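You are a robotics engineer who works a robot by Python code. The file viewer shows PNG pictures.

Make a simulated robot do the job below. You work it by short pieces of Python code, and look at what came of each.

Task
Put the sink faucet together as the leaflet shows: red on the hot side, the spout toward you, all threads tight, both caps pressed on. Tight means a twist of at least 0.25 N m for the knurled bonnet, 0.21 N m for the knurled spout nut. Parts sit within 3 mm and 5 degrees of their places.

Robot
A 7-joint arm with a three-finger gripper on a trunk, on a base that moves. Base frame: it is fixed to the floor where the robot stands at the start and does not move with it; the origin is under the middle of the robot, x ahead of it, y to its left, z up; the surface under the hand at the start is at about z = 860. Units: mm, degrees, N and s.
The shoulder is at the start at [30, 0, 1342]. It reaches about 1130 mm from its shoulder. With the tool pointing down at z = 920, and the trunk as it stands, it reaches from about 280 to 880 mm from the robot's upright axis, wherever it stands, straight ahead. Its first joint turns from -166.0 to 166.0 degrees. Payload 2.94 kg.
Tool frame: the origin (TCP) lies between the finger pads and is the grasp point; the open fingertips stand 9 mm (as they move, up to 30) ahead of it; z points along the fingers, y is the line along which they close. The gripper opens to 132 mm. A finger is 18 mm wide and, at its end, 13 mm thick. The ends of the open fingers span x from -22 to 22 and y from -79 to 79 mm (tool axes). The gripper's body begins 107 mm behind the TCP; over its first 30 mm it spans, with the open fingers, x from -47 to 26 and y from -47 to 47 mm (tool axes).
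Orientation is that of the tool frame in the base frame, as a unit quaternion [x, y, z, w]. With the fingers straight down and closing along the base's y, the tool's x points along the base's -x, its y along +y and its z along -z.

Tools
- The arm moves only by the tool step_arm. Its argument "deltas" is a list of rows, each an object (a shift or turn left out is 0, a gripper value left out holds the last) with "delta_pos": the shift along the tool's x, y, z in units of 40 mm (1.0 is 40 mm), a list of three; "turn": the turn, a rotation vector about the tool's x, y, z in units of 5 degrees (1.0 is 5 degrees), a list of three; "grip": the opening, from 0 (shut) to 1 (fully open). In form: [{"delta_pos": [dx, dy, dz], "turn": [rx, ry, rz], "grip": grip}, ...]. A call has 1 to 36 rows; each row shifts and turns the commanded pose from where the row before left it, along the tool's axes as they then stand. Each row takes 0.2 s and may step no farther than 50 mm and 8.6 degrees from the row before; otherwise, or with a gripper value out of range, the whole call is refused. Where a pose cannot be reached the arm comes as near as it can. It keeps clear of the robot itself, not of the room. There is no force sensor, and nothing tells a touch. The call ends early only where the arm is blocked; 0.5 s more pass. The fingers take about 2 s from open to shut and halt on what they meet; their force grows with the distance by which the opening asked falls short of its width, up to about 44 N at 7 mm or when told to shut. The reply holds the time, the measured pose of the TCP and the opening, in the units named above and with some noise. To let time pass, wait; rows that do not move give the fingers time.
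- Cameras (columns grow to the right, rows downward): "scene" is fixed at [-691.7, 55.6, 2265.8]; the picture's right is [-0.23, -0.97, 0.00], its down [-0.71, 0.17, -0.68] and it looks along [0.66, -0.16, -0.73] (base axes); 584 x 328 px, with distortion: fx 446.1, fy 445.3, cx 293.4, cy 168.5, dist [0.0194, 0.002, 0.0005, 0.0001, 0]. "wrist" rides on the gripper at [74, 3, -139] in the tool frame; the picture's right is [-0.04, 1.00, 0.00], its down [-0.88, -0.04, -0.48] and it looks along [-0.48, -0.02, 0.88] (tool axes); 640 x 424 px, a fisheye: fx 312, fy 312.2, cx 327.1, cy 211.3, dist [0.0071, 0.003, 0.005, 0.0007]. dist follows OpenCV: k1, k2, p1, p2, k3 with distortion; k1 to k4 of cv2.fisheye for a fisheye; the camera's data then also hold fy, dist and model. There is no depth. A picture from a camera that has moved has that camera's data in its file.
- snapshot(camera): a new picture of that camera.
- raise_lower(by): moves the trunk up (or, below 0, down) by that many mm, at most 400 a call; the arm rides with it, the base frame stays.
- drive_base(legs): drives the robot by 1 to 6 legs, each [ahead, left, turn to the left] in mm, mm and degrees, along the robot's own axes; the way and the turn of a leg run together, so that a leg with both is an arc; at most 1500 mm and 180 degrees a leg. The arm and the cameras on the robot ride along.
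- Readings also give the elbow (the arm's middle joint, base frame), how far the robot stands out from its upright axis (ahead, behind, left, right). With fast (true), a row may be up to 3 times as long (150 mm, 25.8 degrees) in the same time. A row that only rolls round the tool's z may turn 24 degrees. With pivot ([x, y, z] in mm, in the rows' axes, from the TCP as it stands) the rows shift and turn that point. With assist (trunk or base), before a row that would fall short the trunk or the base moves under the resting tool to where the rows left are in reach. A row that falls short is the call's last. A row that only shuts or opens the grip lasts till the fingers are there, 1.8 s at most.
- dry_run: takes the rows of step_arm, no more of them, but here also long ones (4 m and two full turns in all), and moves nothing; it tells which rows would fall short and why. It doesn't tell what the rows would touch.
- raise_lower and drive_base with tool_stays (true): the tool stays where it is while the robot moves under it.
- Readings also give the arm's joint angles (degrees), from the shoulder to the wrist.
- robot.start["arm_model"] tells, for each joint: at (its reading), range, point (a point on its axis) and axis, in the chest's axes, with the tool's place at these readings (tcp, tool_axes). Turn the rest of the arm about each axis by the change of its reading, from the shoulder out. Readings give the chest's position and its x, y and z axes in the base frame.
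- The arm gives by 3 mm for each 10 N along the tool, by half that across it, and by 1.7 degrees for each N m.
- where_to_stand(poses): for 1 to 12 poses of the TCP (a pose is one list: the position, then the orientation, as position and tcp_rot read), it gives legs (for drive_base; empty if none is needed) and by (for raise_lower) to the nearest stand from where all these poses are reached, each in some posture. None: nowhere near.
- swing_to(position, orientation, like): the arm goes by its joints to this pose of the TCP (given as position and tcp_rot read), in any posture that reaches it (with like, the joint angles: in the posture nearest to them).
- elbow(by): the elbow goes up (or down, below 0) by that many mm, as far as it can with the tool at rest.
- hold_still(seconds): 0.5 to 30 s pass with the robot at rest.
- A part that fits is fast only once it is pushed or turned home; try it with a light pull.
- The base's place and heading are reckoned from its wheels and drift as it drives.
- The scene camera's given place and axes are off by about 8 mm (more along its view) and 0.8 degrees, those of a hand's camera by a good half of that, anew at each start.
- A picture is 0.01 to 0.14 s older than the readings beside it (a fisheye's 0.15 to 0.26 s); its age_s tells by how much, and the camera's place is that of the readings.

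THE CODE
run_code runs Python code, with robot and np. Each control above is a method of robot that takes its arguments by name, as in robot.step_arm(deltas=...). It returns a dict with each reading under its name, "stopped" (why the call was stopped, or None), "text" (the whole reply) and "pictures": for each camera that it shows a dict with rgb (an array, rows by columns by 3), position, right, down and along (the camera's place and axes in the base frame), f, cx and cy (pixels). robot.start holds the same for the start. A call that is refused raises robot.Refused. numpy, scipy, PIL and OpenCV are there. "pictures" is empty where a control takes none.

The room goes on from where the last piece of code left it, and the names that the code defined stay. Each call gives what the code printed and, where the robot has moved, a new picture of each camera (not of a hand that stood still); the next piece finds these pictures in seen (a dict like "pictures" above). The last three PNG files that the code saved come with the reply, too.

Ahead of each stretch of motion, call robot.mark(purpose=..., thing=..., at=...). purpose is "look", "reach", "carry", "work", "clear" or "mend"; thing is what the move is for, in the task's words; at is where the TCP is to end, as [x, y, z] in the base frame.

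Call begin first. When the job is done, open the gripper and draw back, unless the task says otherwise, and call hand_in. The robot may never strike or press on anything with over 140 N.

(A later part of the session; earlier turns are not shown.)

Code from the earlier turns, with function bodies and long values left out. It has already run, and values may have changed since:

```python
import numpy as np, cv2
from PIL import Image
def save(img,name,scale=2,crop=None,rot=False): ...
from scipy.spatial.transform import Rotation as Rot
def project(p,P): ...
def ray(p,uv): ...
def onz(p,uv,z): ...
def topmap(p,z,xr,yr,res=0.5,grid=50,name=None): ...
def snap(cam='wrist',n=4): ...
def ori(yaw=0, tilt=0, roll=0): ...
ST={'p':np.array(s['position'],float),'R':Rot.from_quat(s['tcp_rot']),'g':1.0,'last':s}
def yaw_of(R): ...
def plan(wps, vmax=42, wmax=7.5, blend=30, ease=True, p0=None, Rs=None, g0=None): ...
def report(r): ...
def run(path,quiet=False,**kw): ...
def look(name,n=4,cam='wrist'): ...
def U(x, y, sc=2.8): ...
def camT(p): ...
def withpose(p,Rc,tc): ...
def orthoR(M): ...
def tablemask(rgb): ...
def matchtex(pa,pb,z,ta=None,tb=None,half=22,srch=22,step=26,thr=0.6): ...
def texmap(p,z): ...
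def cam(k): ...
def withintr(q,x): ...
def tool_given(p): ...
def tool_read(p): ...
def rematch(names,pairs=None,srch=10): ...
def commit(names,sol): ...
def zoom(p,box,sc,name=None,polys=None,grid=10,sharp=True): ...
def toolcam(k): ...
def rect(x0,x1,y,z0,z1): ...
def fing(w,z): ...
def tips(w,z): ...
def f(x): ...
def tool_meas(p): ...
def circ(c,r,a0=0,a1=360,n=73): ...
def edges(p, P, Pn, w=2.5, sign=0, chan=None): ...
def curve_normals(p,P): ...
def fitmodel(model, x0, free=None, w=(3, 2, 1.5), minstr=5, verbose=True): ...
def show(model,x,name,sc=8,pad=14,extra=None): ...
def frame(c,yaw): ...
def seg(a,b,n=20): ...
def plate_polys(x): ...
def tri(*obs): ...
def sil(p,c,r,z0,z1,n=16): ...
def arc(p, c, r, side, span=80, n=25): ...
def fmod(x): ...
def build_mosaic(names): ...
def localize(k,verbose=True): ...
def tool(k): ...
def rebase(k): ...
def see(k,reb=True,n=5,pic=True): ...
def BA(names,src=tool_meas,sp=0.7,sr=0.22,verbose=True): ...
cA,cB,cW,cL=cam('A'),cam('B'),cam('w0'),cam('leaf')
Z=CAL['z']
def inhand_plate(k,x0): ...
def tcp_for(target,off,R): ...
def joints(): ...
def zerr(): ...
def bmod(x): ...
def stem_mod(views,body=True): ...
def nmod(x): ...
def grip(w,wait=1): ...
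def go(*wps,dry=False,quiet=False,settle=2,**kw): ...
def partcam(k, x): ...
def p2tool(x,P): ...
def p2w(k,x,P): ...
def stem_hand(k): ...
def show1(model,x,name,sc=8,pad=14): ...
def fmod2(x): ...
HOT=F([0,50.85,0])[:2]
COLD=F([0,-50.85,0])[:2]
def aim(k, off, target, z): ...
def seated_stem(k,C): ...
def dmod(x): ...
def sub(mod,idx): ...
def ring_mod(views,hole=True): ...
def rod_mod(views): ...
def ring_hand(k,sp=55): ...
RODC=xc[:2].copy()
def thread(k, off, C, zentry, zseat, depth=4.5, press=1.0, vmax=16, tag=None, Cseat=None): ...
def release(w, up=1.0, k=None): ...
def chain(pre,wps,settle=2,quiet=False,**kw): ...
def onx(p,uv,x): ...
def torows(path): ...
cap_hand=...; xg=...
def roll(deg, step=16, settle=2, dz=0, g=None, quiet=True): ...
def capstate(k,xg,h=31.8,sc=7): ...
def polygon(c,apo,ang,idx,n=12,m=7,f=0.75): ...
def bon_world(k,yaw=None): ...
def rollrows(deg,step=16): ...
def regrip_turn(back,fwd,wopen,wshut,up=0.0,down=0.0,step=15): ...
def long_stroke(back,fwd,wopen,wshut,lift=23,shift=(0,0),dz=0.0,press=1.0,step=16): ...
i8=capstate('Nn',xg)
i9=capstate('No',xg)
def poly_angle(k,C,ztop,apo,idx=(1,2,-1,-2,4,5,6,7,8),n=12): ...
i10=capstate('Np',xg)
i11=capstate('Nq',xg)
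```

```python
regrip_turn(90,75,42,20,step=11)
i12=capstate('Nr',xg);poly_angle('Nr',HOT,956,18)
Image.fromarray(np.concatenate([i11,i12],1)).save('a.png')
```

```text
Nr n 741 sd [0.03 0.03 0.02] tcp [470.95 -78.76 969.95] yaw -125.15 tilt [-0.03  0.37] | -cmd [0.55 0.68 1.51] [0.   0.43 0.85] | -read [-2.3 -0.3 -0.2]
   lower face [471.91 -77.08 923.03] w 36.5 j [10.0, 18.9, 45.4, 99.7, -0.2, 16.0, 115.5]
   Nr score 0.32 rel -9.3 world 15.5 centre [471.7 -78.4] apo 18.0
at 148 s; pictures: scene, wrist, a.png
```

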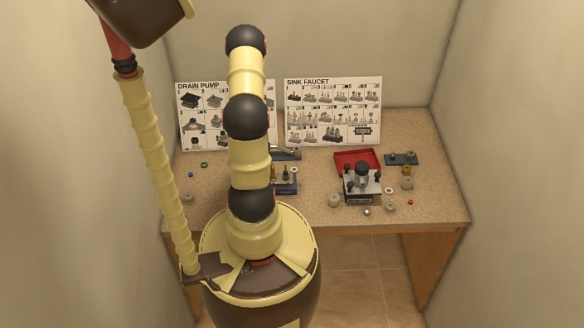

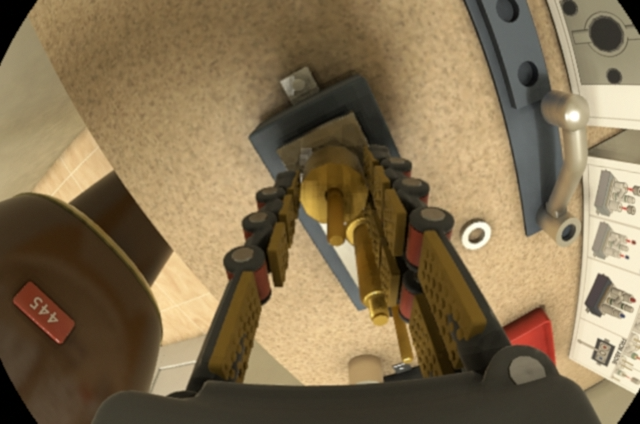

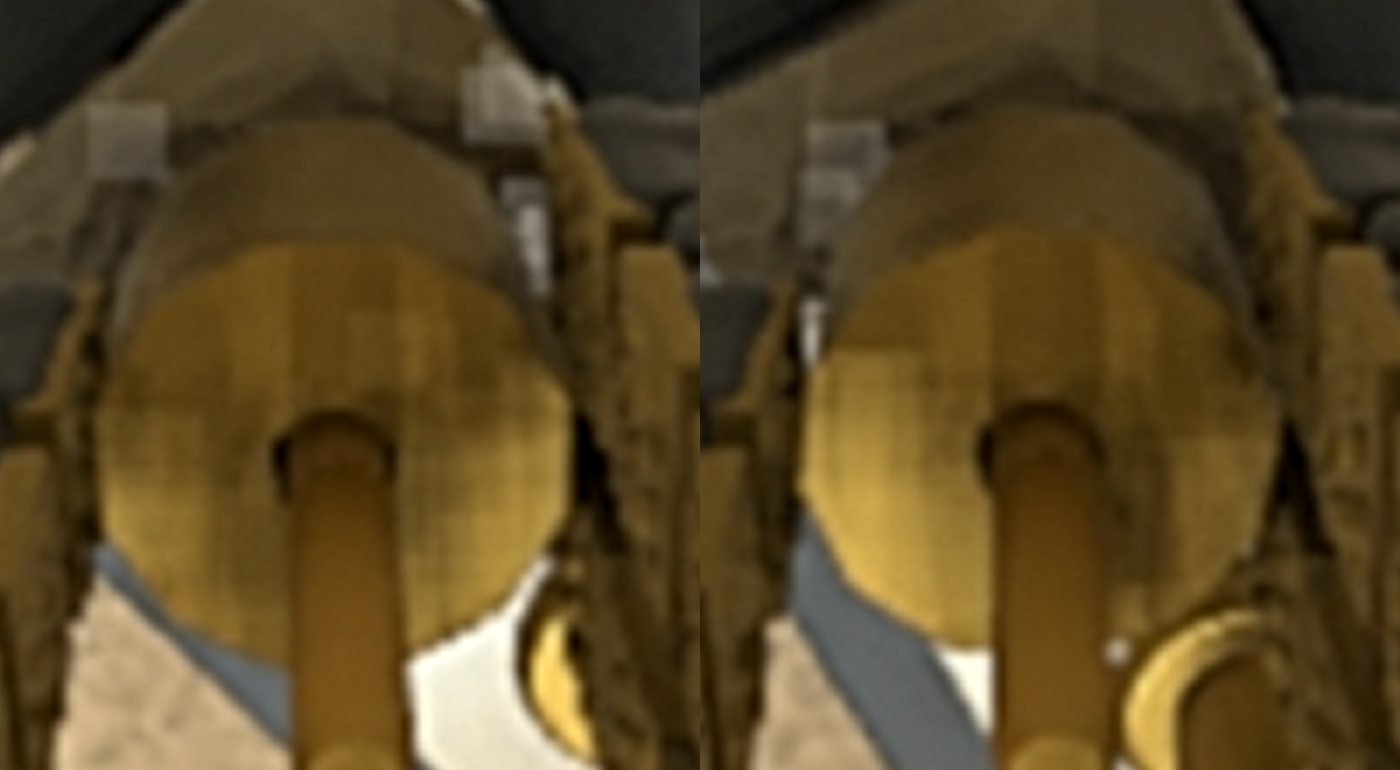

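```python
roll(17,step=7)
i13=capstate('Ns',xg);poly_angle('Ns',HOT,956,18)
cM=cam('M');cNg=cam('Ng');cNh=cam('Nh')
b2=tri((cW,(153,146)),(cA,(9.5,186)),(cL,(16,45)));print(b2)
mb2=ring_mod([cW,cA,cL]);xb2=fitmodel(mb2,[*b2[0][:2],31.8,18.3,4.6],free=[0,1]);show(mb2,xb2,'b.png',sc=10,pad=6)
topmap(cW,860,(180,600),(-830,-280),0.4,name='a.png');
```

```text
Ns n 833 sd [0.03 0.03 0.02] tcp [471.25 -78.8  970.14] yaw -142.19 tilt [ 0.   -0.02] | -cmd [1.22 0.36 1.7 ] [0.03 0.04 0.81] | -read [-1.7 -1.   1.1]
   lower face [472.97 -77.54 923.23] w 36.5 j [10.0, 18.7, 45.6, 99.8, -0.2, 15.7, 132.8]
   Ns score 0.36 rel 6.9 world 14.7 centre [471.6 -78.6] apo 18.0
(array([ 416.9676, -686.2589,  895.6264]), [array([-0.3,  1.1]), array([ 0.1, -0. ]), array([-0.4, -1.7])])
fit [ 418.69 -691.27   31.8    18.3     4.6 ] n 243 mad px 0.18
at 149 s; pictures: scene, wrist, b.png, a.png
```

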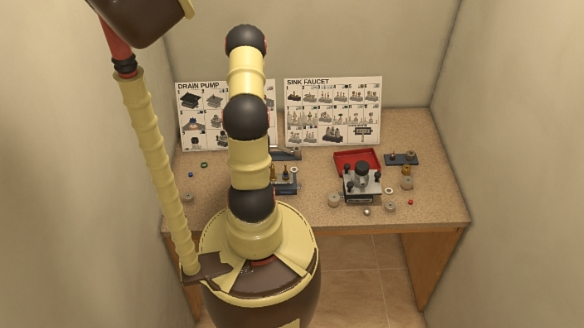

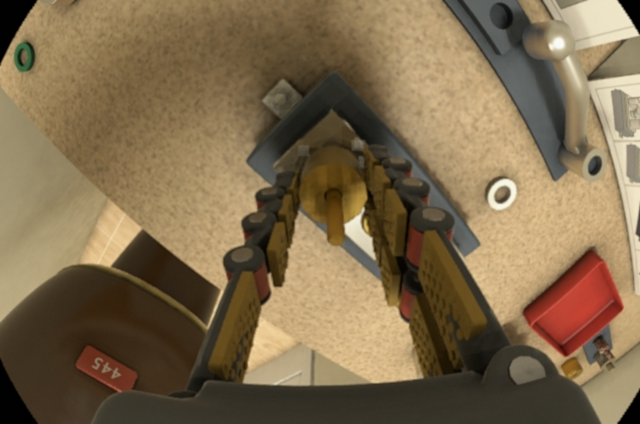

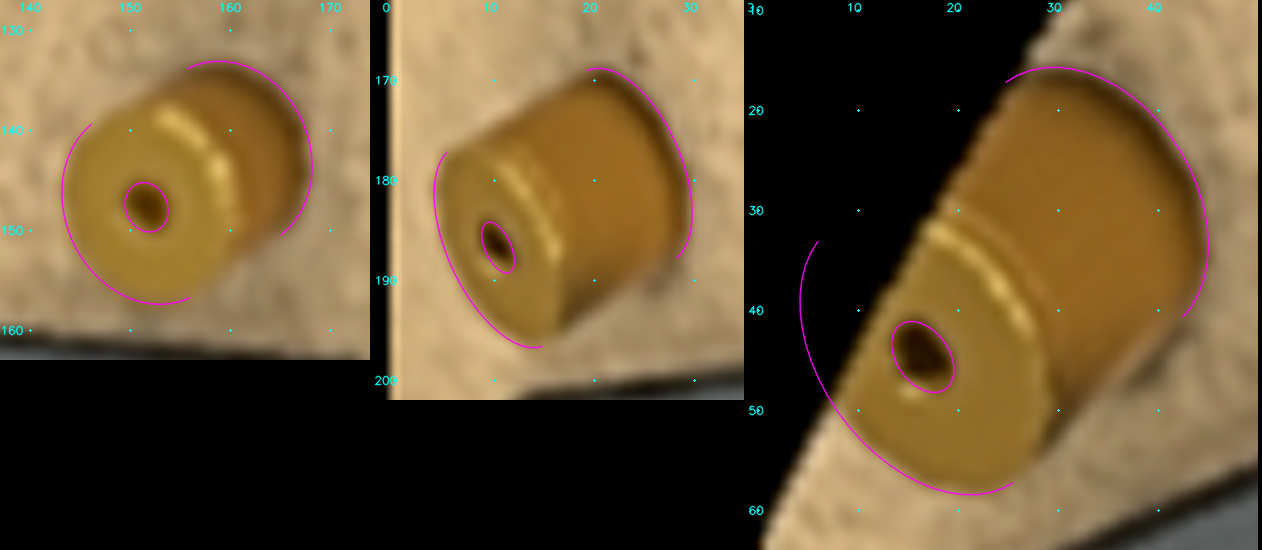

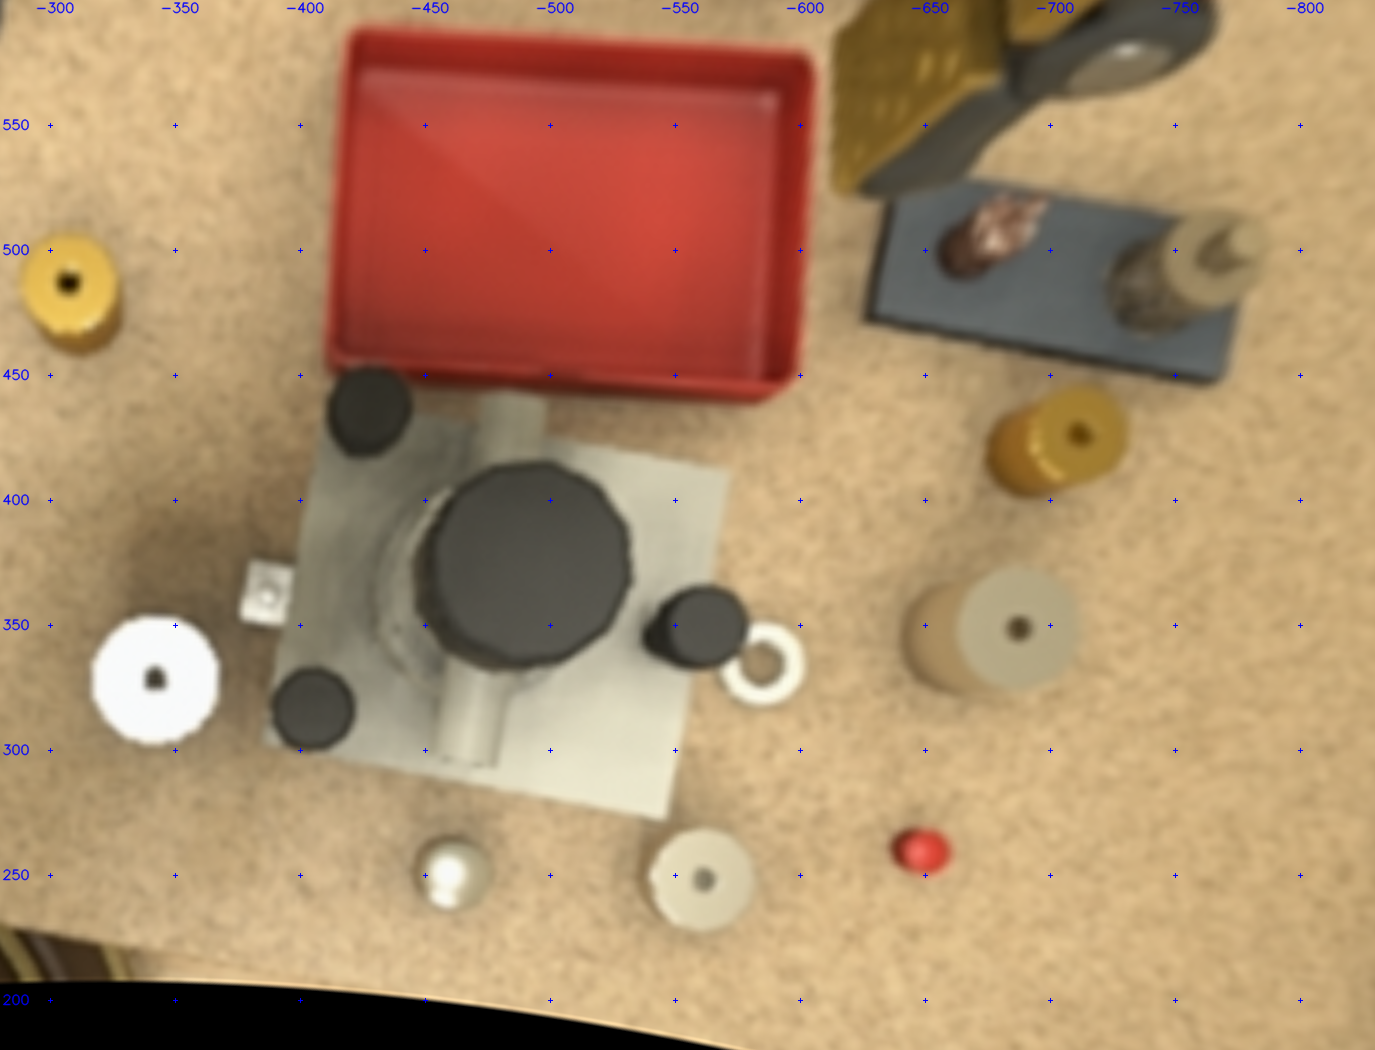

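```python
AX=np.array([1.5,-0.1,0])
def rebase_soft(k):
    T,tp=tool(k);ST['p']=np.r_[(ST['p'][:2]+tp[:2])/2,ST['p'][2]]
B2=xb2[:2].copy();Rg=ori(-58);g=tcp_for([*B2,0],AX,Rg)
robot.mark(purpose='clear',thing='knurled bonnet',at=[HOT[0],HOT[1],1000])
grip(43,wait=0)
go((ST['p']+[0,0,30],None),settle=0,quiet=True,ease=False,vmax=20)
robot.mark(purpose='reach',thing='second knurled bonnet',at=[g[0],g[1],907])
go((ST['p']+[0,0,70],None),([500,-400,1085],ori(-95),48),([g[0],g[1],1040],Rg,48),([g[0],g[1],932],Rg,48),blend=35,vmax=45)
c=see('O',pic=False)
xb2=fitmodel(ring_mod([c]),xb2,free=[0,1],w=(4,2,1.5));B2=xb2[:2].copy()
T,tp=tool('O');print('bonnet in tool',T.inv().apply(np.r_[B2,Z+xb2[2]]-tp))
zoom(c,(270,120,400,240),7,'a.png',polys=[it[1] for it in ring_mod([c])(xb2)]);joints()
```

```text
t 150.5 pos [471.8, -76.9, 970.0] err [1.8 2.3 1.6] rot err [-0.12  0.13  0.31] yaw -142.7 w 42.8 stopped None
t 156.6 pos [422.1, -691.7, 933.5] err [2.5 0.8 1.5] rot err [0.  0.  0.1] yaw -57.9 w 47.6 stopped None
O n 275 sd [0.06 0.14 0.06] tcp [ 421.65 -692.01  933.14] yaw -58.03 tilt [0.15 0.05] | -cmd [2.08 0.48 1.14] [ 0.15  0.05 -0.03] | -read [-0.5 -0.3 -0.4]
fit [ 418.59 -691.27   31.8    18.3     4.6 ] n 84 mad px 0.16
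bonnet in tool [ 2.1335 -2.229  41.0891]
   j [60.5, 65.8, 17.7, 42.9, 0.1, 53.3, -2.7] chest [4.6, -7.4, 1342.2] [0.0039, -0.0049, 1.0]
at 157 s; pictures: scene, wrist, a.png
```

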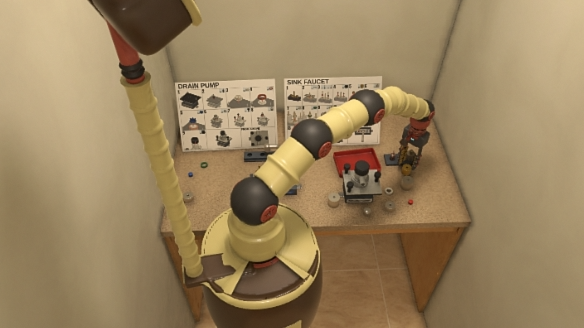

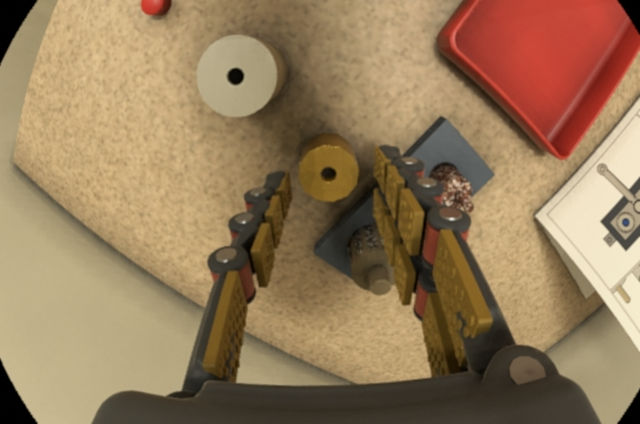

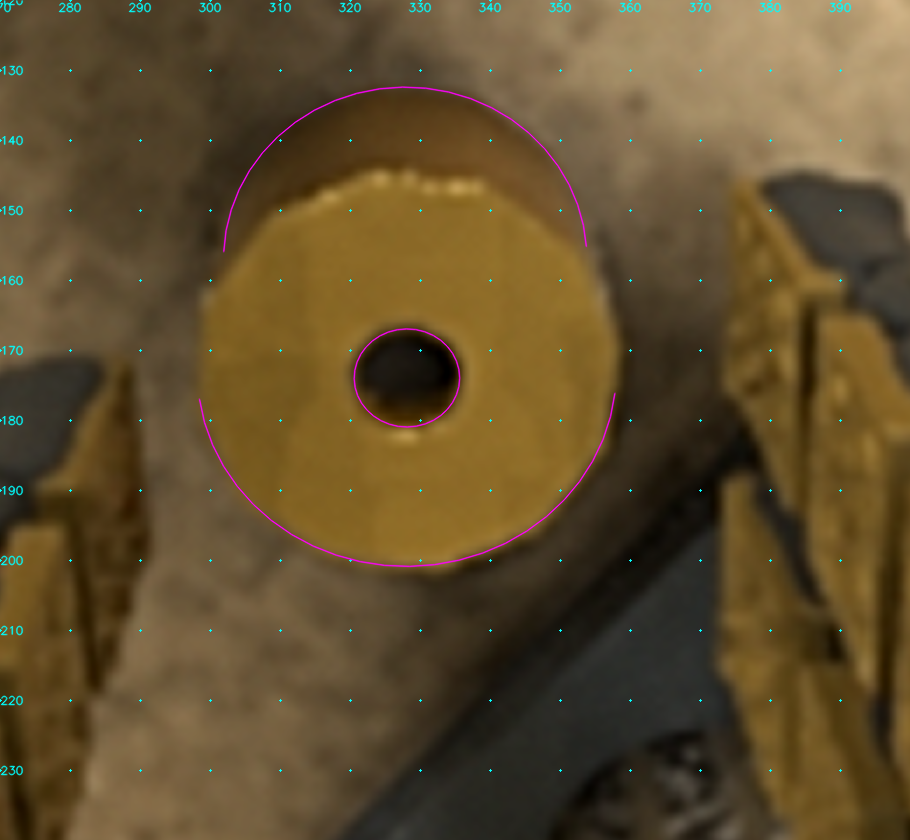

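```python
x=poly_angle('O',B2,Z+31.8,18);rel=(x[3]+15)%30-15
Rg=ori(yaw_of(ST['R'])+rel)
go((tcp_for([*B2,0],AX,Rg)+[0,0,907.3],Rg,46),settle=0,quiet=True,vmax=20)
r=grip(28)
look('O2',3);localize('O2');T,tp=tool('O2');pin=T.inv().apply(np.r_[B2,Z+xb2[2]]-tp);print(pin)
if 33<r['width']<39:
    Rh=ori(-58);g=tcp_for([*RODC,0],np.r_[pin[:2],0],Rh)
    robot.mark(purpose='carry',thing='second knurled bonnet',at=[g[0],g[1],975])
    go((ST['p']+[0,0,70],None),([490,-560,1085],None),([500,-330,1085],None),([g[0],g[1],1072],Rh),([g[0],g[1],1026],None),blend=30,vmax=45)
    c=see('P',pic=False)
    xg=fitmodel(cap_hand('P'),[*pin,0,0,31.8,18.2,4.6],free=[0,1,6,7]);show1(cap_hand('P'),xg,'a.png',sc=10)
    off=p2tool(xg,[0,0,-4]);aim('P',off,RODC,0)
```

```text
O score 0.21 rel -8.7 world 23.3 centre [ 418.6 -691.2] apo 18.2
t 159.3 pos [420.6, -690.7, 905.4] err [ 1.3  1.9 -1.9] rot err [-0.13  0.22  0.11] yaw -66.6 w 36.0 stopped None
O2 n 347 sd [0.05 0.08 0.04] tcp [ 418.71 -691.62  907.08] yaw -66.60 tilt [-0.08  0.14] | -cmd [-0.57  0.99 -0.22] [-0.08  0.14  0.1 ] | -read [-1.9 -0.9  1.7]
[ 0.3732  0.0785 15.0203]
t 163.9 pos [452.1, -176.2, 1025.5] err [-0.6  2.7 -0.5] rot err [-0.04  0.16  0.  ] yaw -58.0 w 36.0 stopped None
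P n 832 sd [0.04 0.03 0.02] tcp [ 450.2  -176.34 1025.13] yaw -58.02 tilt [-0.17  0.05] | -cmd [-2.53  2.51 -0.87] [-0.17  0.05 -0.02] | -read [-1.9 -0.1 -0.4]
fit [ 0.43 -0.17 15.02  0.    0.   31.8  18.37  4.79] n 79 mad px 0.27
off by [-2.78  2.37] point z 1006.1
at 164 s; pictures: scene, wrist, a.png
```

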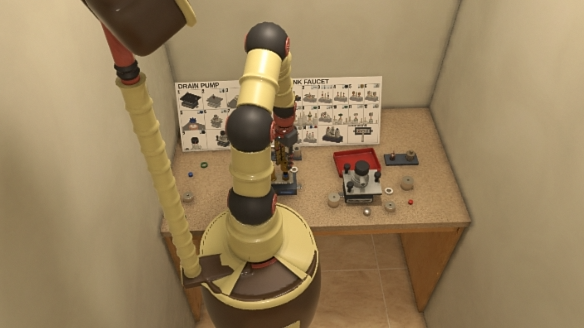

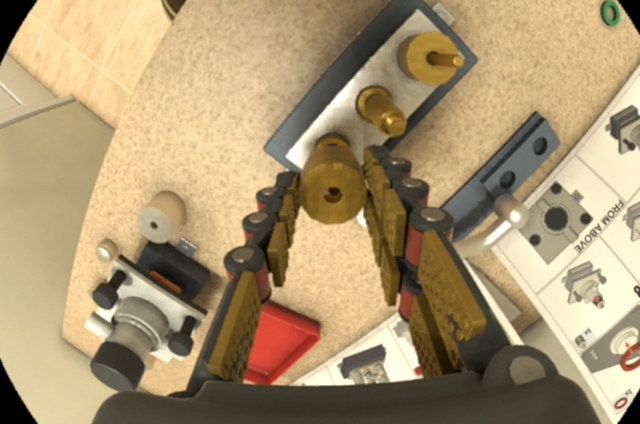

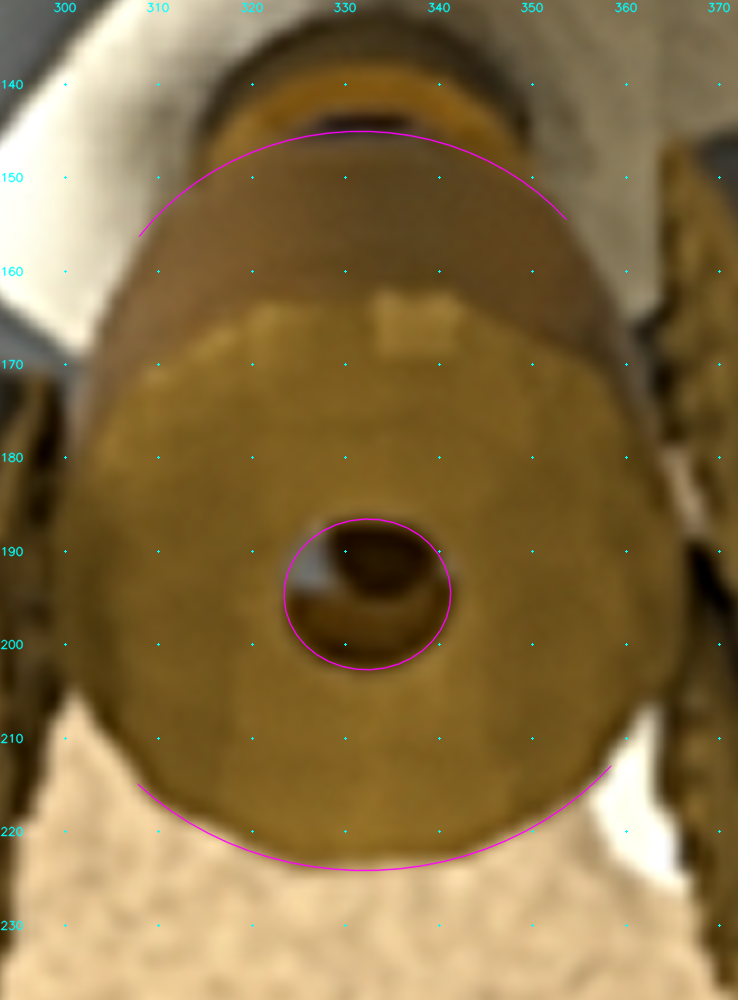

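```python
go((aim('P',off,RODC,1002+off[2]),None),quiet=True)
see('P2',pic=False,reb=False,n=3)
T,tp=tool('P2');e=np.linalg.norm((T.apply(off)+tp)[:2]-RODC);print(e)
if e<1.5:
    COLD2=COLD+[0.15,0.1]
    ok=thread('P2',off,RODC,998.4,936.5+27.8,press=0,Cseat=COLD2)
    if ok:
        robot.mark(purpose='work',thing='second knurled bonnet',at=[ST['p'][0],ST['p'][1],970])
        go((aim('P2b',off,COLD2,927.6-3+27.8+off[2]),None),quiet=True,vmax=6)
        j0=capstate('Pc',xg);Image.fromarray(j0).save('a.png')
```

```text
off by [-2.78  2.37] point z 1006.1
P2 n 809 sd [0.04 0.03 0.02] tcp [ 454.22 -180.77 1020.91] yaw -58.04 tilt [-0.16  0.04] | -cmd [ 1.23 -2.05 -0.11] [ 0.01 -0.01 -0.02] | -read [ 0.3  0.1 -0.1]
2.3966274899042057
at 165 s; pictures: scene, wrist
```

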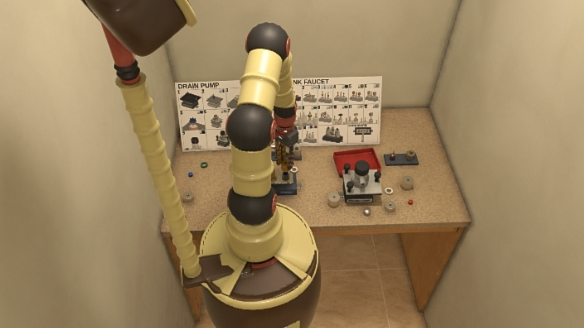

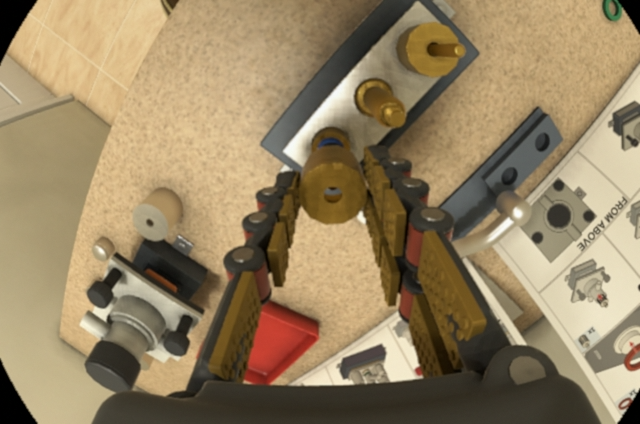

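```python
def centre(k,off,C,z,tol=0.8,tries=3,gain=1.0):
    # bring the point off over C at height z; returns the name of the last picture
    for i in range(tries):
        T,tp=tool(k);e=np.array(C[:2])-(T.apply(off)+tp)[:2]
        if np.linalg.norm(e)<tol: break
        q=aim(k,off,C,z+off[2]-0.3*i);q[:2]=ST['p'][:2]+gain*e
        go((q,None),quiet=True);k=k+'+';see(k,pic=False,reb=False,n=3)
    T,tp=tool(k);e=np.linalg.norm(np.array(C[:2])-(T.apply(off)+tp)[:2]);print('left %.2f'%e);return k,e
k,e=centre('P2',off,RODC,1000.7,tol=0.9,tries=2,gain=0.85)
if e<1.2:
    COLD2=COLD+[0.15,0.1]
    ok=thread(k,off,RODC,998.4,936.5+27.8,press=0,Cseat=COLD2,tag='P3')
    if ok:
        robot.mark(purpose='work',thing='second knurled bonnet',at=[ST['p'][0],ST['p'][1],970])
        go((aim('P3b',off,COLD2,927.6-3+27.8+off[2]),None),quiet=True,vmax=6)
        j0=capstate('Pc',xg);Image.fromarray(j0).save('a.png')
```

```text
off by [ 1.24 -2.05] point z 1001.9
P2+ n 820 sd [0.04 0.03 0.02] tcp [ 452.42 -178.33 1018.88] yaw -58.03 tilt [-0.2   0.05] | -cmd [ 0.49 -1.36 -0.96] [-0.03 -0.   -0.  ] | -read [-0.9 -0.7 -0.3]
left 0.68
off by [-0.57  0.37] point z 999.9
P3a n 817 sd [0.03 0.03 0.02] tcp [ 453.73 -179.1  1012.99] yaw -58.03 tilt [-0.17  0.05] | -cmd [ 1.23 -1.76 -0.88] [ 0. -0. -0.] | -read [ 0.4 -0.3 -0.6]
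off by [ 0.83 -0.34] point z 994.0
P3b n 802 sd [0.03 0.02 0.01] tcp [ 451.85 -179.17  982.84] yaw -58.04 tilt [-0.17  0.03] | -cmd [ 0.17 -2.17 -1.36] [ 0.01 -0.02 -0.02] | -read [ 1.7 -1.   0.3]
off by [-1.13 -0.46] point z 963.8
off by [-1.05 -0.41] point z 963.8
Pc n 792 sd [0.03 0.02 0.01] tcp [ 452.8  -178.94  974.54] yaw -58.06 tilt [-0.19  0.09] | -cmd [ 0.08 -2.35  1.76] [-0.02  0.04 -0.04] | -read [-1.1 -0.6 -0.4]
   lower face [ 452.36 -178.82  927.72] w 36.0 j [22.8, 17.0, 45.8, 98.5, -0.5, 18.6, 35.7]
at 169 s; pictures: scene, wrist, a.png
```

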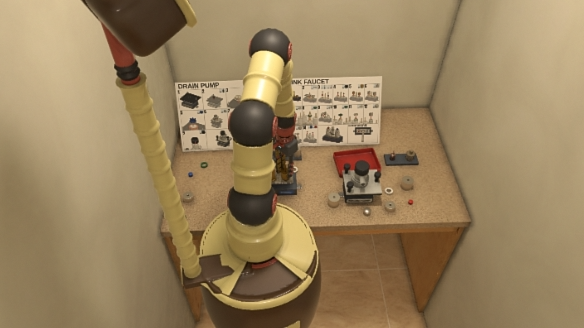

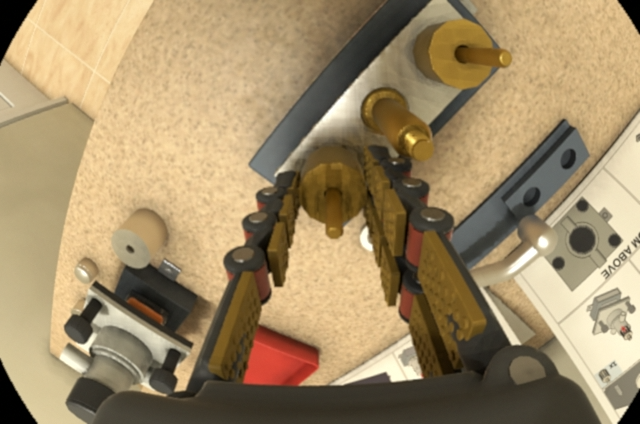

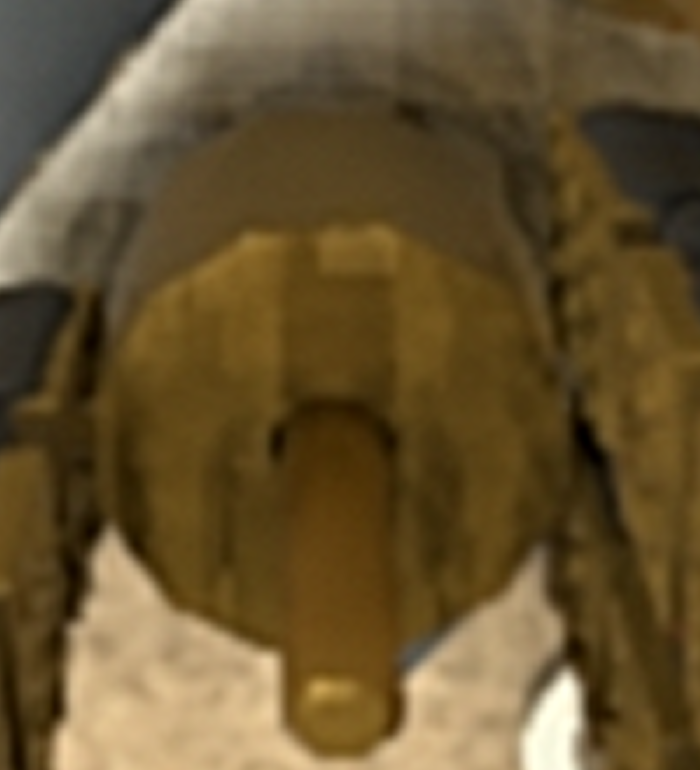

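```python
roll(105,step=17,settle=0)
def regrip_turn(back,fwd,wopen,wshut,up=0.0,down=0.0,step=17,shift=(0,0),settle=2):
    rows=[{'grip':wopen/132.}]
    if up or any(shift):
        d=ST['R'].inv().apply([shift[0],shift[1],0])+[0,0,-up];rows.append({'delta_pos':[float(v/40) for v in d]})
    rows+=rollrows(-back,23)+[{'grip':wshut/132.}]
    if down: rows.append({'delta_pos':[0,0,down/40]})
    rows+=rollrows(fwd,step)+[{}]*settle
    r=robot.step_arm(deltas=rows)
    c=ST['p']+ST['R'].apply(AX+[0,0,down-up])+[shift[0],shift[1],0];ST['R']=ST['R']*Rot.from_euler('z',fwd-back,degrees=True);ST['p']=c-ST['R'].apply(AX);ST['last']=r;ST['g']=wshut/132.
    if r['stopped']: report(r);raise RuntimeError
    return r
robot.step_arm(deltas=[{}])
j1=capstate('Pd',xg);poly_angle('Pd',COLD,959,18)
regrip_turn(105,105,42,29,up=2.0,down=1.5,shift=(0.4,-0.6))
j2=capstate('Pe',xg);poly_angle('Pe',COLD,959,18)
Image.fromarray(np.concatenate([j1,j2],1)).save('a.png')
```

```text
Pd n 759 sd [0.03 0.03 0.01] tcp [ 451.91 -179.32  974.3 ] yaw -162.86 tilt [ 0.13 -0.09] | -cmd [ 1.47 -3.42  1.51] [ 0.3  -0.13  0.16] | -read [-2.6 -0.2  0.6]
   lower face [ 452.34 -178.93  927.48] w 36.0 j [23.0, 16.9, 46.1, 98.1, 0.2, 18.7, 139.5]
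   Pd score 0.32 rel 0.2 world 17.3 centre [ 452. -179.] apo 18.1
Pe n 761 sd [0.03 0.03 0.01] tcp [ 451.45 -178.96  973.57] yaw -162.68 tilt [0.3 0. ] | -cmd [ 0.62 -2.46  0.28] [ 0.48 -0.05  0.35] | -read [-1.5 -0.6 -0.5]
   lower face [ 451.81 -178.43  926.75] w 36.2 j [23.1, 16.9, 46.3, 97.8, 0.7, 18.9, 138.8]
   Pe score 0.34 rel 14.3 world 1.6 centre [ 452.2 -179.1] apo 18.1
at 177 s; pictures: scene, wrist, a.png
```

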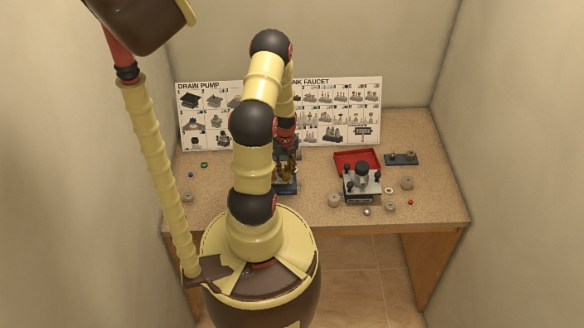

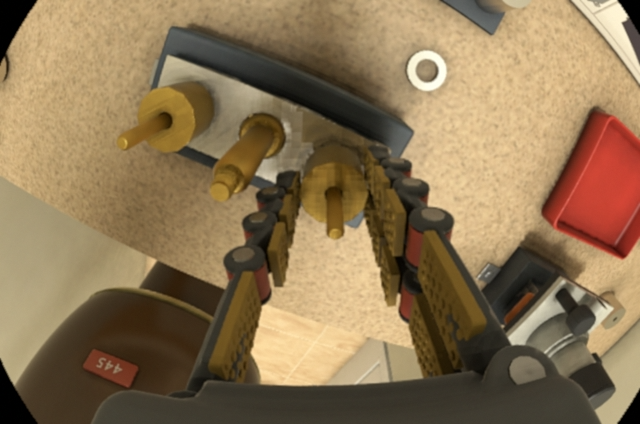

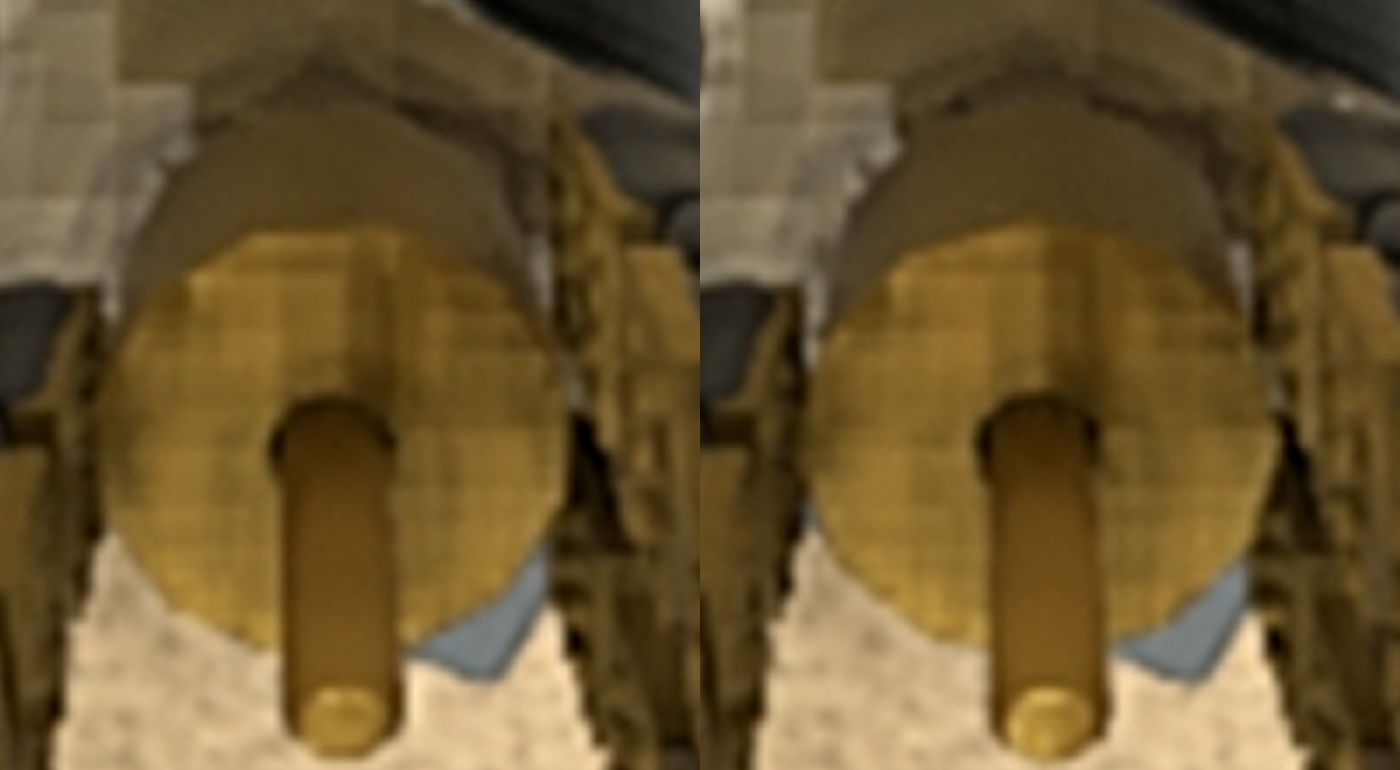

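```python
total=210;rel=14.3;ztop=958.5
for i in range(8):
    regrip_turn(105,105,42,29,down=0.4)
    k='Pf%d'%i;jj=capstate(k,xg);ztop-=0.4;x=poly_angle(k,COLD,ztop,18)
    slip=(x[3]-(rel-105)+15)%30-15;rel=x[3];total+=105-slip
    print('  total %.0f slip %.1f'%(total,slip))
    if abs(slip)>6: break
Image.fromarray(np.concatenate([j2,jj],1)).save('a.png')
```

```text
Pf0 n 755 sd [0.03 0.03 0.01] tcp [ 451.11 -179.63  972.4 ] yaw -162.53 tilt [ 0.21 -0.  ] | -cmd [ 0.27 -3.13 -0.49] [ 0.38 -0.05  0.49] | -read [-2.8  1.1  0.5]
   lower face [ 451.47 -179.17  925.58] w 36.0 j [23.1, 17.0, 46.3, 97.9, 0.4, 18.7, 139.2]
   Pf0 score 0.28 rel 0.6 world 18.1 centre [ 452.  -179.1] apo 18.1
  total 314 slip 1.3
Pf1 n 757 sd [0.03 0.03 0.01] tcp [ 451.59 -178.87  971.72] yaw -162.77 tilt [ 0.17 -0.02] | -cmd [ 0.75 -2.37 -0.76] [ 0.34 -0.07  0.25] | -read [-2.6  1.1  0.5]
   lower face [ 451.97 -178.45  924.9 ] w 36.5 j [23.0, 17.0, 46.4, 97.8, 0.3, 18.7, 139.4]
   Pf1 score 0.28 rel 14.5 world 1.7 centre [ 452.1 -179.1] apo 18.1
  total 420 slip -1.2
Pf2 n 757 sd [0.03 0.03 0.01] tcp [ 451.99 -179.3   970.89] yaw -162.98 tilt [ 0.24 -0.05] | -cmd [ 1.15 -2.8  -1.19] [ 0.41 -0.1   0.04] | -read [-3.7 -0.2  0.8]
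   lower face [ 452.39 -178.82  924.08] w 36.0 j [23.1, 17.0, 46.5, 97.8, 0.6, 18.5, 139.3]
   Pf2 score 0.32 rel 0.5 world 17.5 centre [ 452. -179.] apo 18.1
  total 524 slip 1.0
Pf3 n 757 sd [0.03 0.03 0.01] tcp [ 451.49 -178.98  970.89] yaw -162.88 tilt [0.25 0.13] | -cmd [ 0.66 -2.48 -0.8 ] [0.42 0.08 0.15] | -read [-3.7 -0.3  0.8]
   lower face [ 451.75 -178.5   924.07] w 35.9 j [23.1, 17.4, 46.1, 97.9, 0.4, 18.7, 139.5]
   Pf3 score 0.32 rel 11.1 world 28.2 centre [ 452.1 -179.1] apo 18.1
  total 633 slip -4.4
Pf4 n 754 sd [0.03 0.03 0.01] tcp [ 451.34 -179.39  970.3 ] yaw -163.29 tilt [0.07 0.19] | -cmd [ 0.51 -2.88 -0.99] [ 0.25  0.14 -0.27] | -read [-4.  -0.4  0.2]
   lower face [ 451.55 -179.05  923.48] w 35.9 j [23.0, 17.6, 45.7, 98.2, -0.2, 18.5, 140.4]
   Pf4 score 0.28 rel -2.6 world 14.1 centre [ 452.1 -179. ] apo 18.1
  total 737 slip 1.3
Pf5 n 761 sd [0.03 0.03 0.01] tcp [ 451.64 -178.94  970.39] yaw -163.09 tilt [ 0.26 -0.17] | -cmd [ 0.81 -2.43 -0.49] [ 0.43 -0.22 -0.07] | -read [-4.  -0.4  0.2]
   lower face [ 452.14 -178.45  923.57] w 35.9 j [23.1, 17.3, 46.1, 98.1, 0.8, 18.2, 139.0]
   Pf5 score 0.31 rel 11.3 world 28.3 centre [ 452.2 -179.1] apo 18.1
  total 843 slip -1.0
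Pf6 n 755 sd [0.03 0.03 0.01] tcp [ 451.28 -179.37  969.7 ] yaw -162.96 tilt [ 0.18 -0.04] | -cmd [ 0.44 -2.86 -0.78] [ 0.35 -0.09  0.07] | -read [-2.9 -1.4  0.7]
   lower face [ 451.67 -178.94  922.88] w 35.9 j [23.0, 17.7, 45.7, 98.3, 0.3, 18.2, 139.5]
   Pf6 score 0.29 rel -1.5 world 15.6 centre [ 452. -179.] apo 18.1
  total 946 slip 2.2
Pf7 n 753 sd [0.03 0.03 0.01] tcp [ 451.58 -178.95  969.11] yaw -162.86 tilt [0.21 0.13] | -cmd [ 0.74 -2.44 -0.98] [0.38 0.08 0.16] | -read [-2.4  0.1  0.7]
   lower face [ 451.83 -178.49  922.29] w 35.9 j [23.0, 17.7, 45.8, 98.1, 0.3, 18.4, 139.5]
   Pf7 score 0.36 rel 11.6 world 28.7 centre [ 452.2 -179.1] apo 18.1
  total 1053 slip -2.0
at 221 s; pictures: scene, wrist, a.png
```

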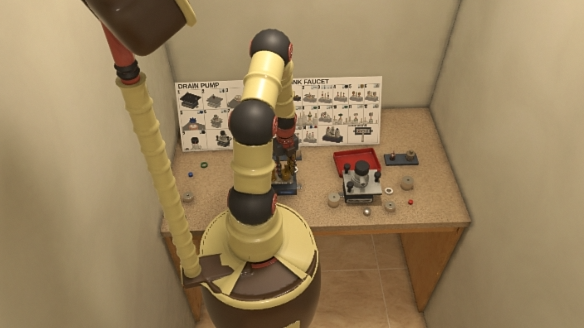

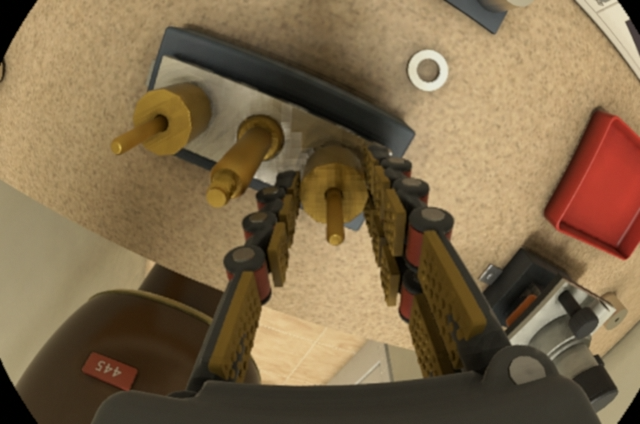

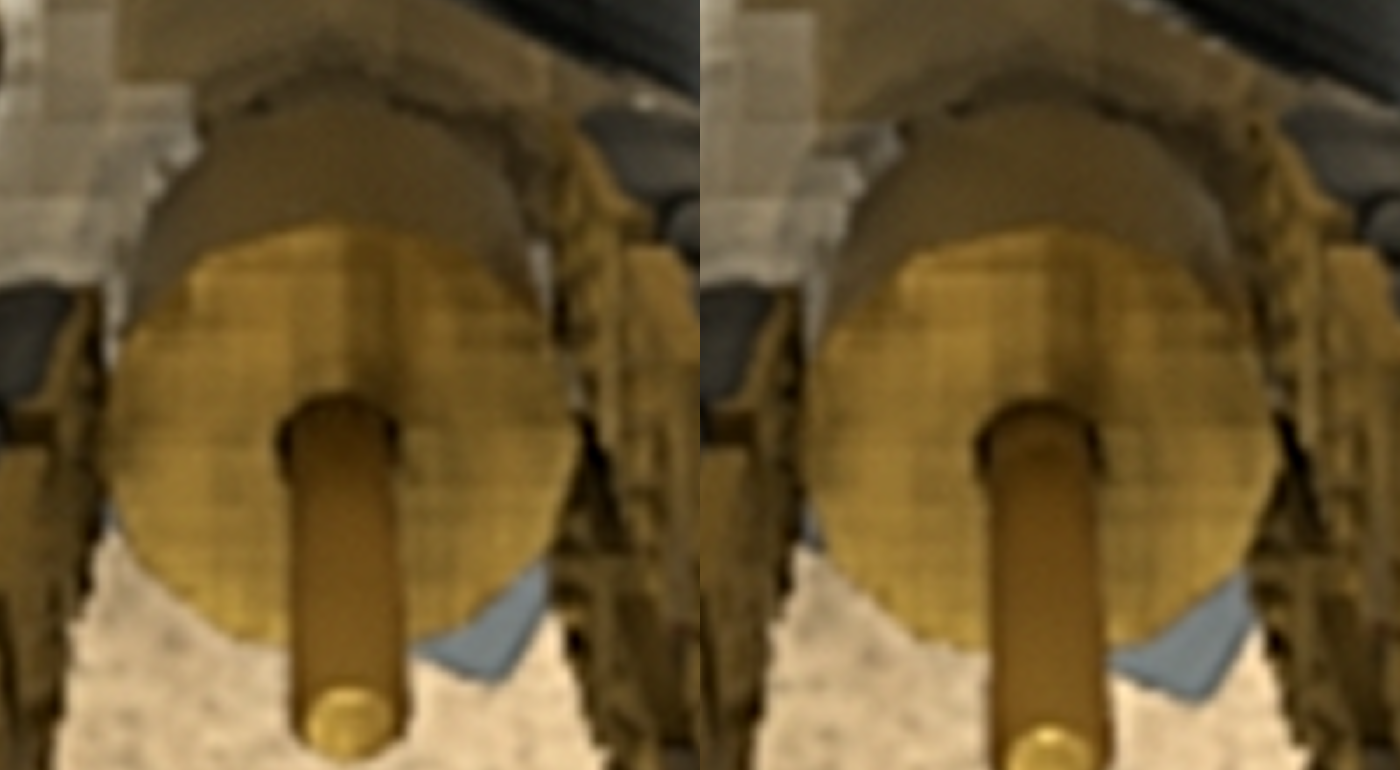

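```python
for i in range(8,12):
    regrip_turn(105,105,42,20,down=0.2,step=14)
    k='Pf%d'%i;jj=capstate(k,xg);x=poly_angle(k,COLD,955,18)
    slip=(x[3]-(rel-105)+15)%30-15;rel=x[3];total+=105-slip
    lag=(tool(k)[0]*ST['R'].inv()).as_rotvec(degrees=True)[2]
    print('  total %.0f slip %.1f lag %.2f'%(total,slip,lag))
    if abs(slip)>6 or lag>0.8: break
Image.fromarray(np.concatenate([j2,jj],1)).save('a.png')
```

```text
Pf8 n 752 sd [0.03 0.03 0.01] tcp [ 452.1  -179.25  970.15] yaw -161.68 tilt [0.09 0.02] | -cmd [ 1.26 -2.74  0.27] [ 0.26 -0.03  1.34] | -read [-3.5  0.6 -0. ]
   lower face [ 452.43 -178.88  923.33] w 36.2 j [23.0, 17.6, 45.7, 98.2, 0.1, 18.3, 139.0]
   Pf8 score 0.34 rel -0.0 world 18.3 centre [ 452.1 -179. ] apo 18.1
  total 1154 slip 3.4 lag 1.34
at 226 s; pictures: scene, wrist, a.png
```

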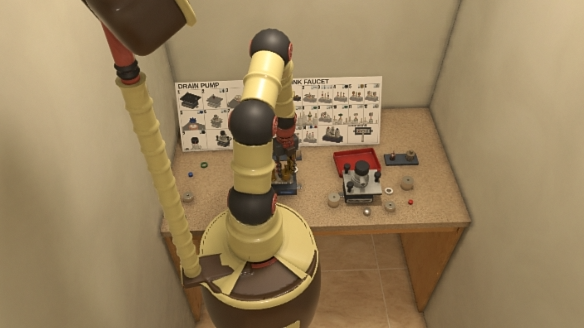

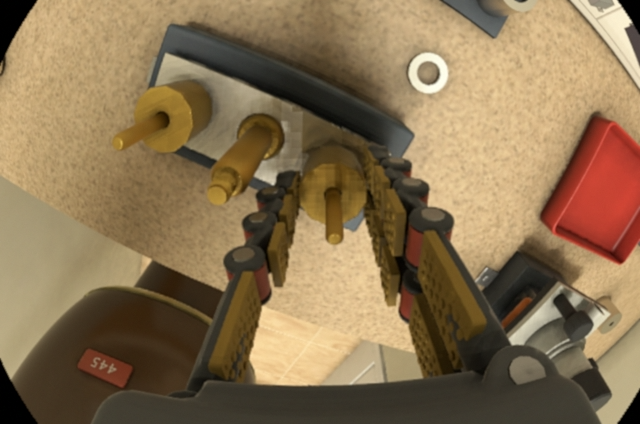

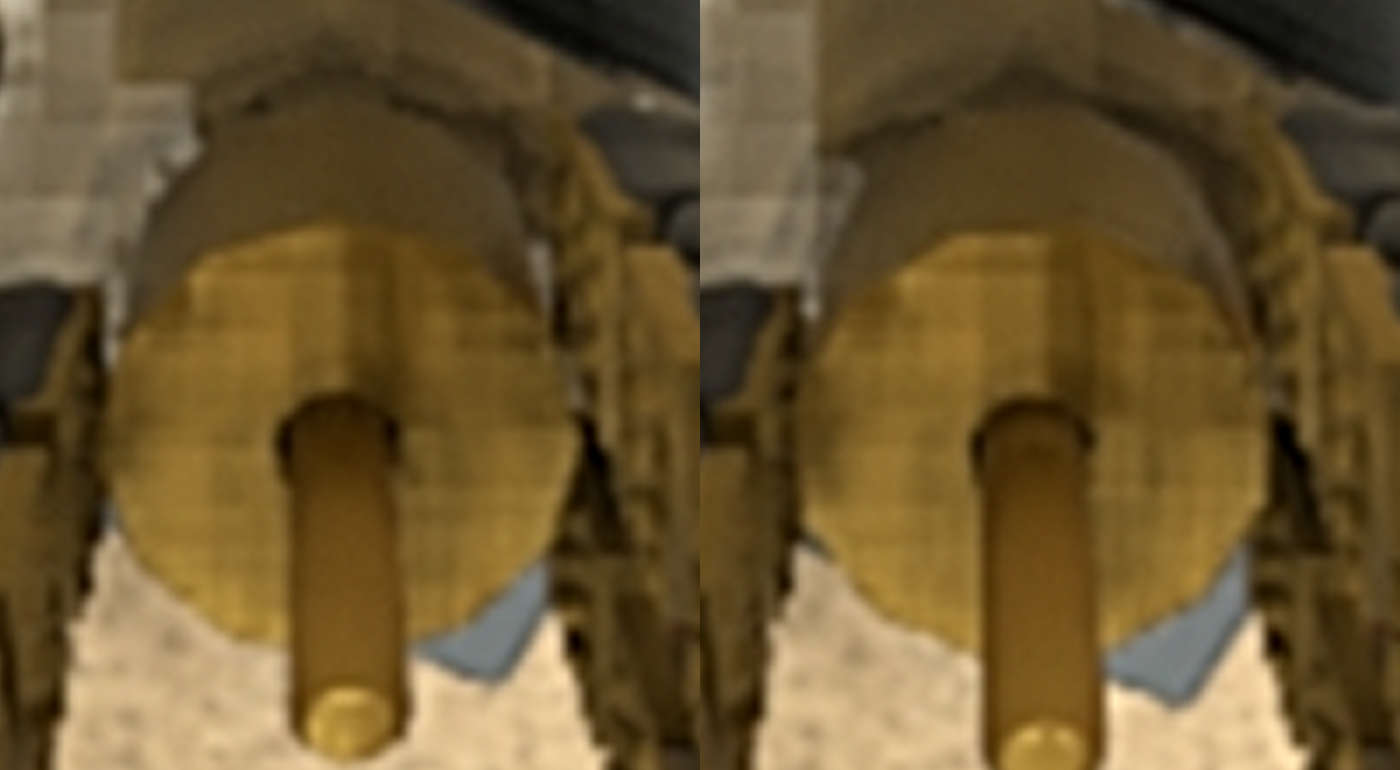

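```python
regrip_turn(60,45,42,20,step=10)
jj=capstate('Pg',xg);x=poly_angle('Pg',COLD,955,18)
cO,cP=cam('O'),cam('P')
v1=tri((cM,(532,238)),(cA,(129,30.5)),(cW,(349,73)));print(v1)
ms1=ring_mod([cM,cA,cW,cP]);xs1=fitmodel(ms1,[*v1[0][:2],v1[0][2]-Z,23,4.6]);show(ms1,xs1,'a.png',sc=10,pad=6)
v2=tri((cO,(235.5,76)),(cW,(154.5,104.5)));print(v2)
ms2=ring_mod([cO,cam('O2'),cW]);xs2=fitmodel(ms2,[*v2[0][:2],*xs1[2:]]);show(ms2,xs2,'b.png',sc=10,pad=6)
```

```text
Pg n 767 sd [0.03 0.03 0.01] tcp [ 452.06 -179.16  969.45] yaw -147.49 tilt [ 0.39 -0.11] | -cmd [ 1.04 -2.31 -0.43] [ 0.56 -0.16  0.54] | -read [-2.1 -0.5  0.1]
   lower face [ 452.42 -178.47  922.64] w 36.2 j [23.0, 17.7, 45.7, 98.2, 0.4, 18.2, 124.0]
   Pg score 0.33 rel -10.2 world 22.3 centre [ 452.2 -179.1] apo 18.3
(array([ 326.6398, -344.4268,  902.9497]), [array([-0.8,  0.1]), array([-0.4, -0.4]), array([-0.2,  0.2])])
fit [ 325.98 -345.08   41.95   22.94    4.33] n 335 mad px 0.22
(array([ 343.7149, -663.2536,  898.1388]), [array([-1.3,  0.3]), array([0.3, 0.3])])
fit [ 344.86 -662.22   41.82   22.7     4.63] n 246 mad px 0.17
at 231 s; pictures: scene, wrist, a.png, b.png
```

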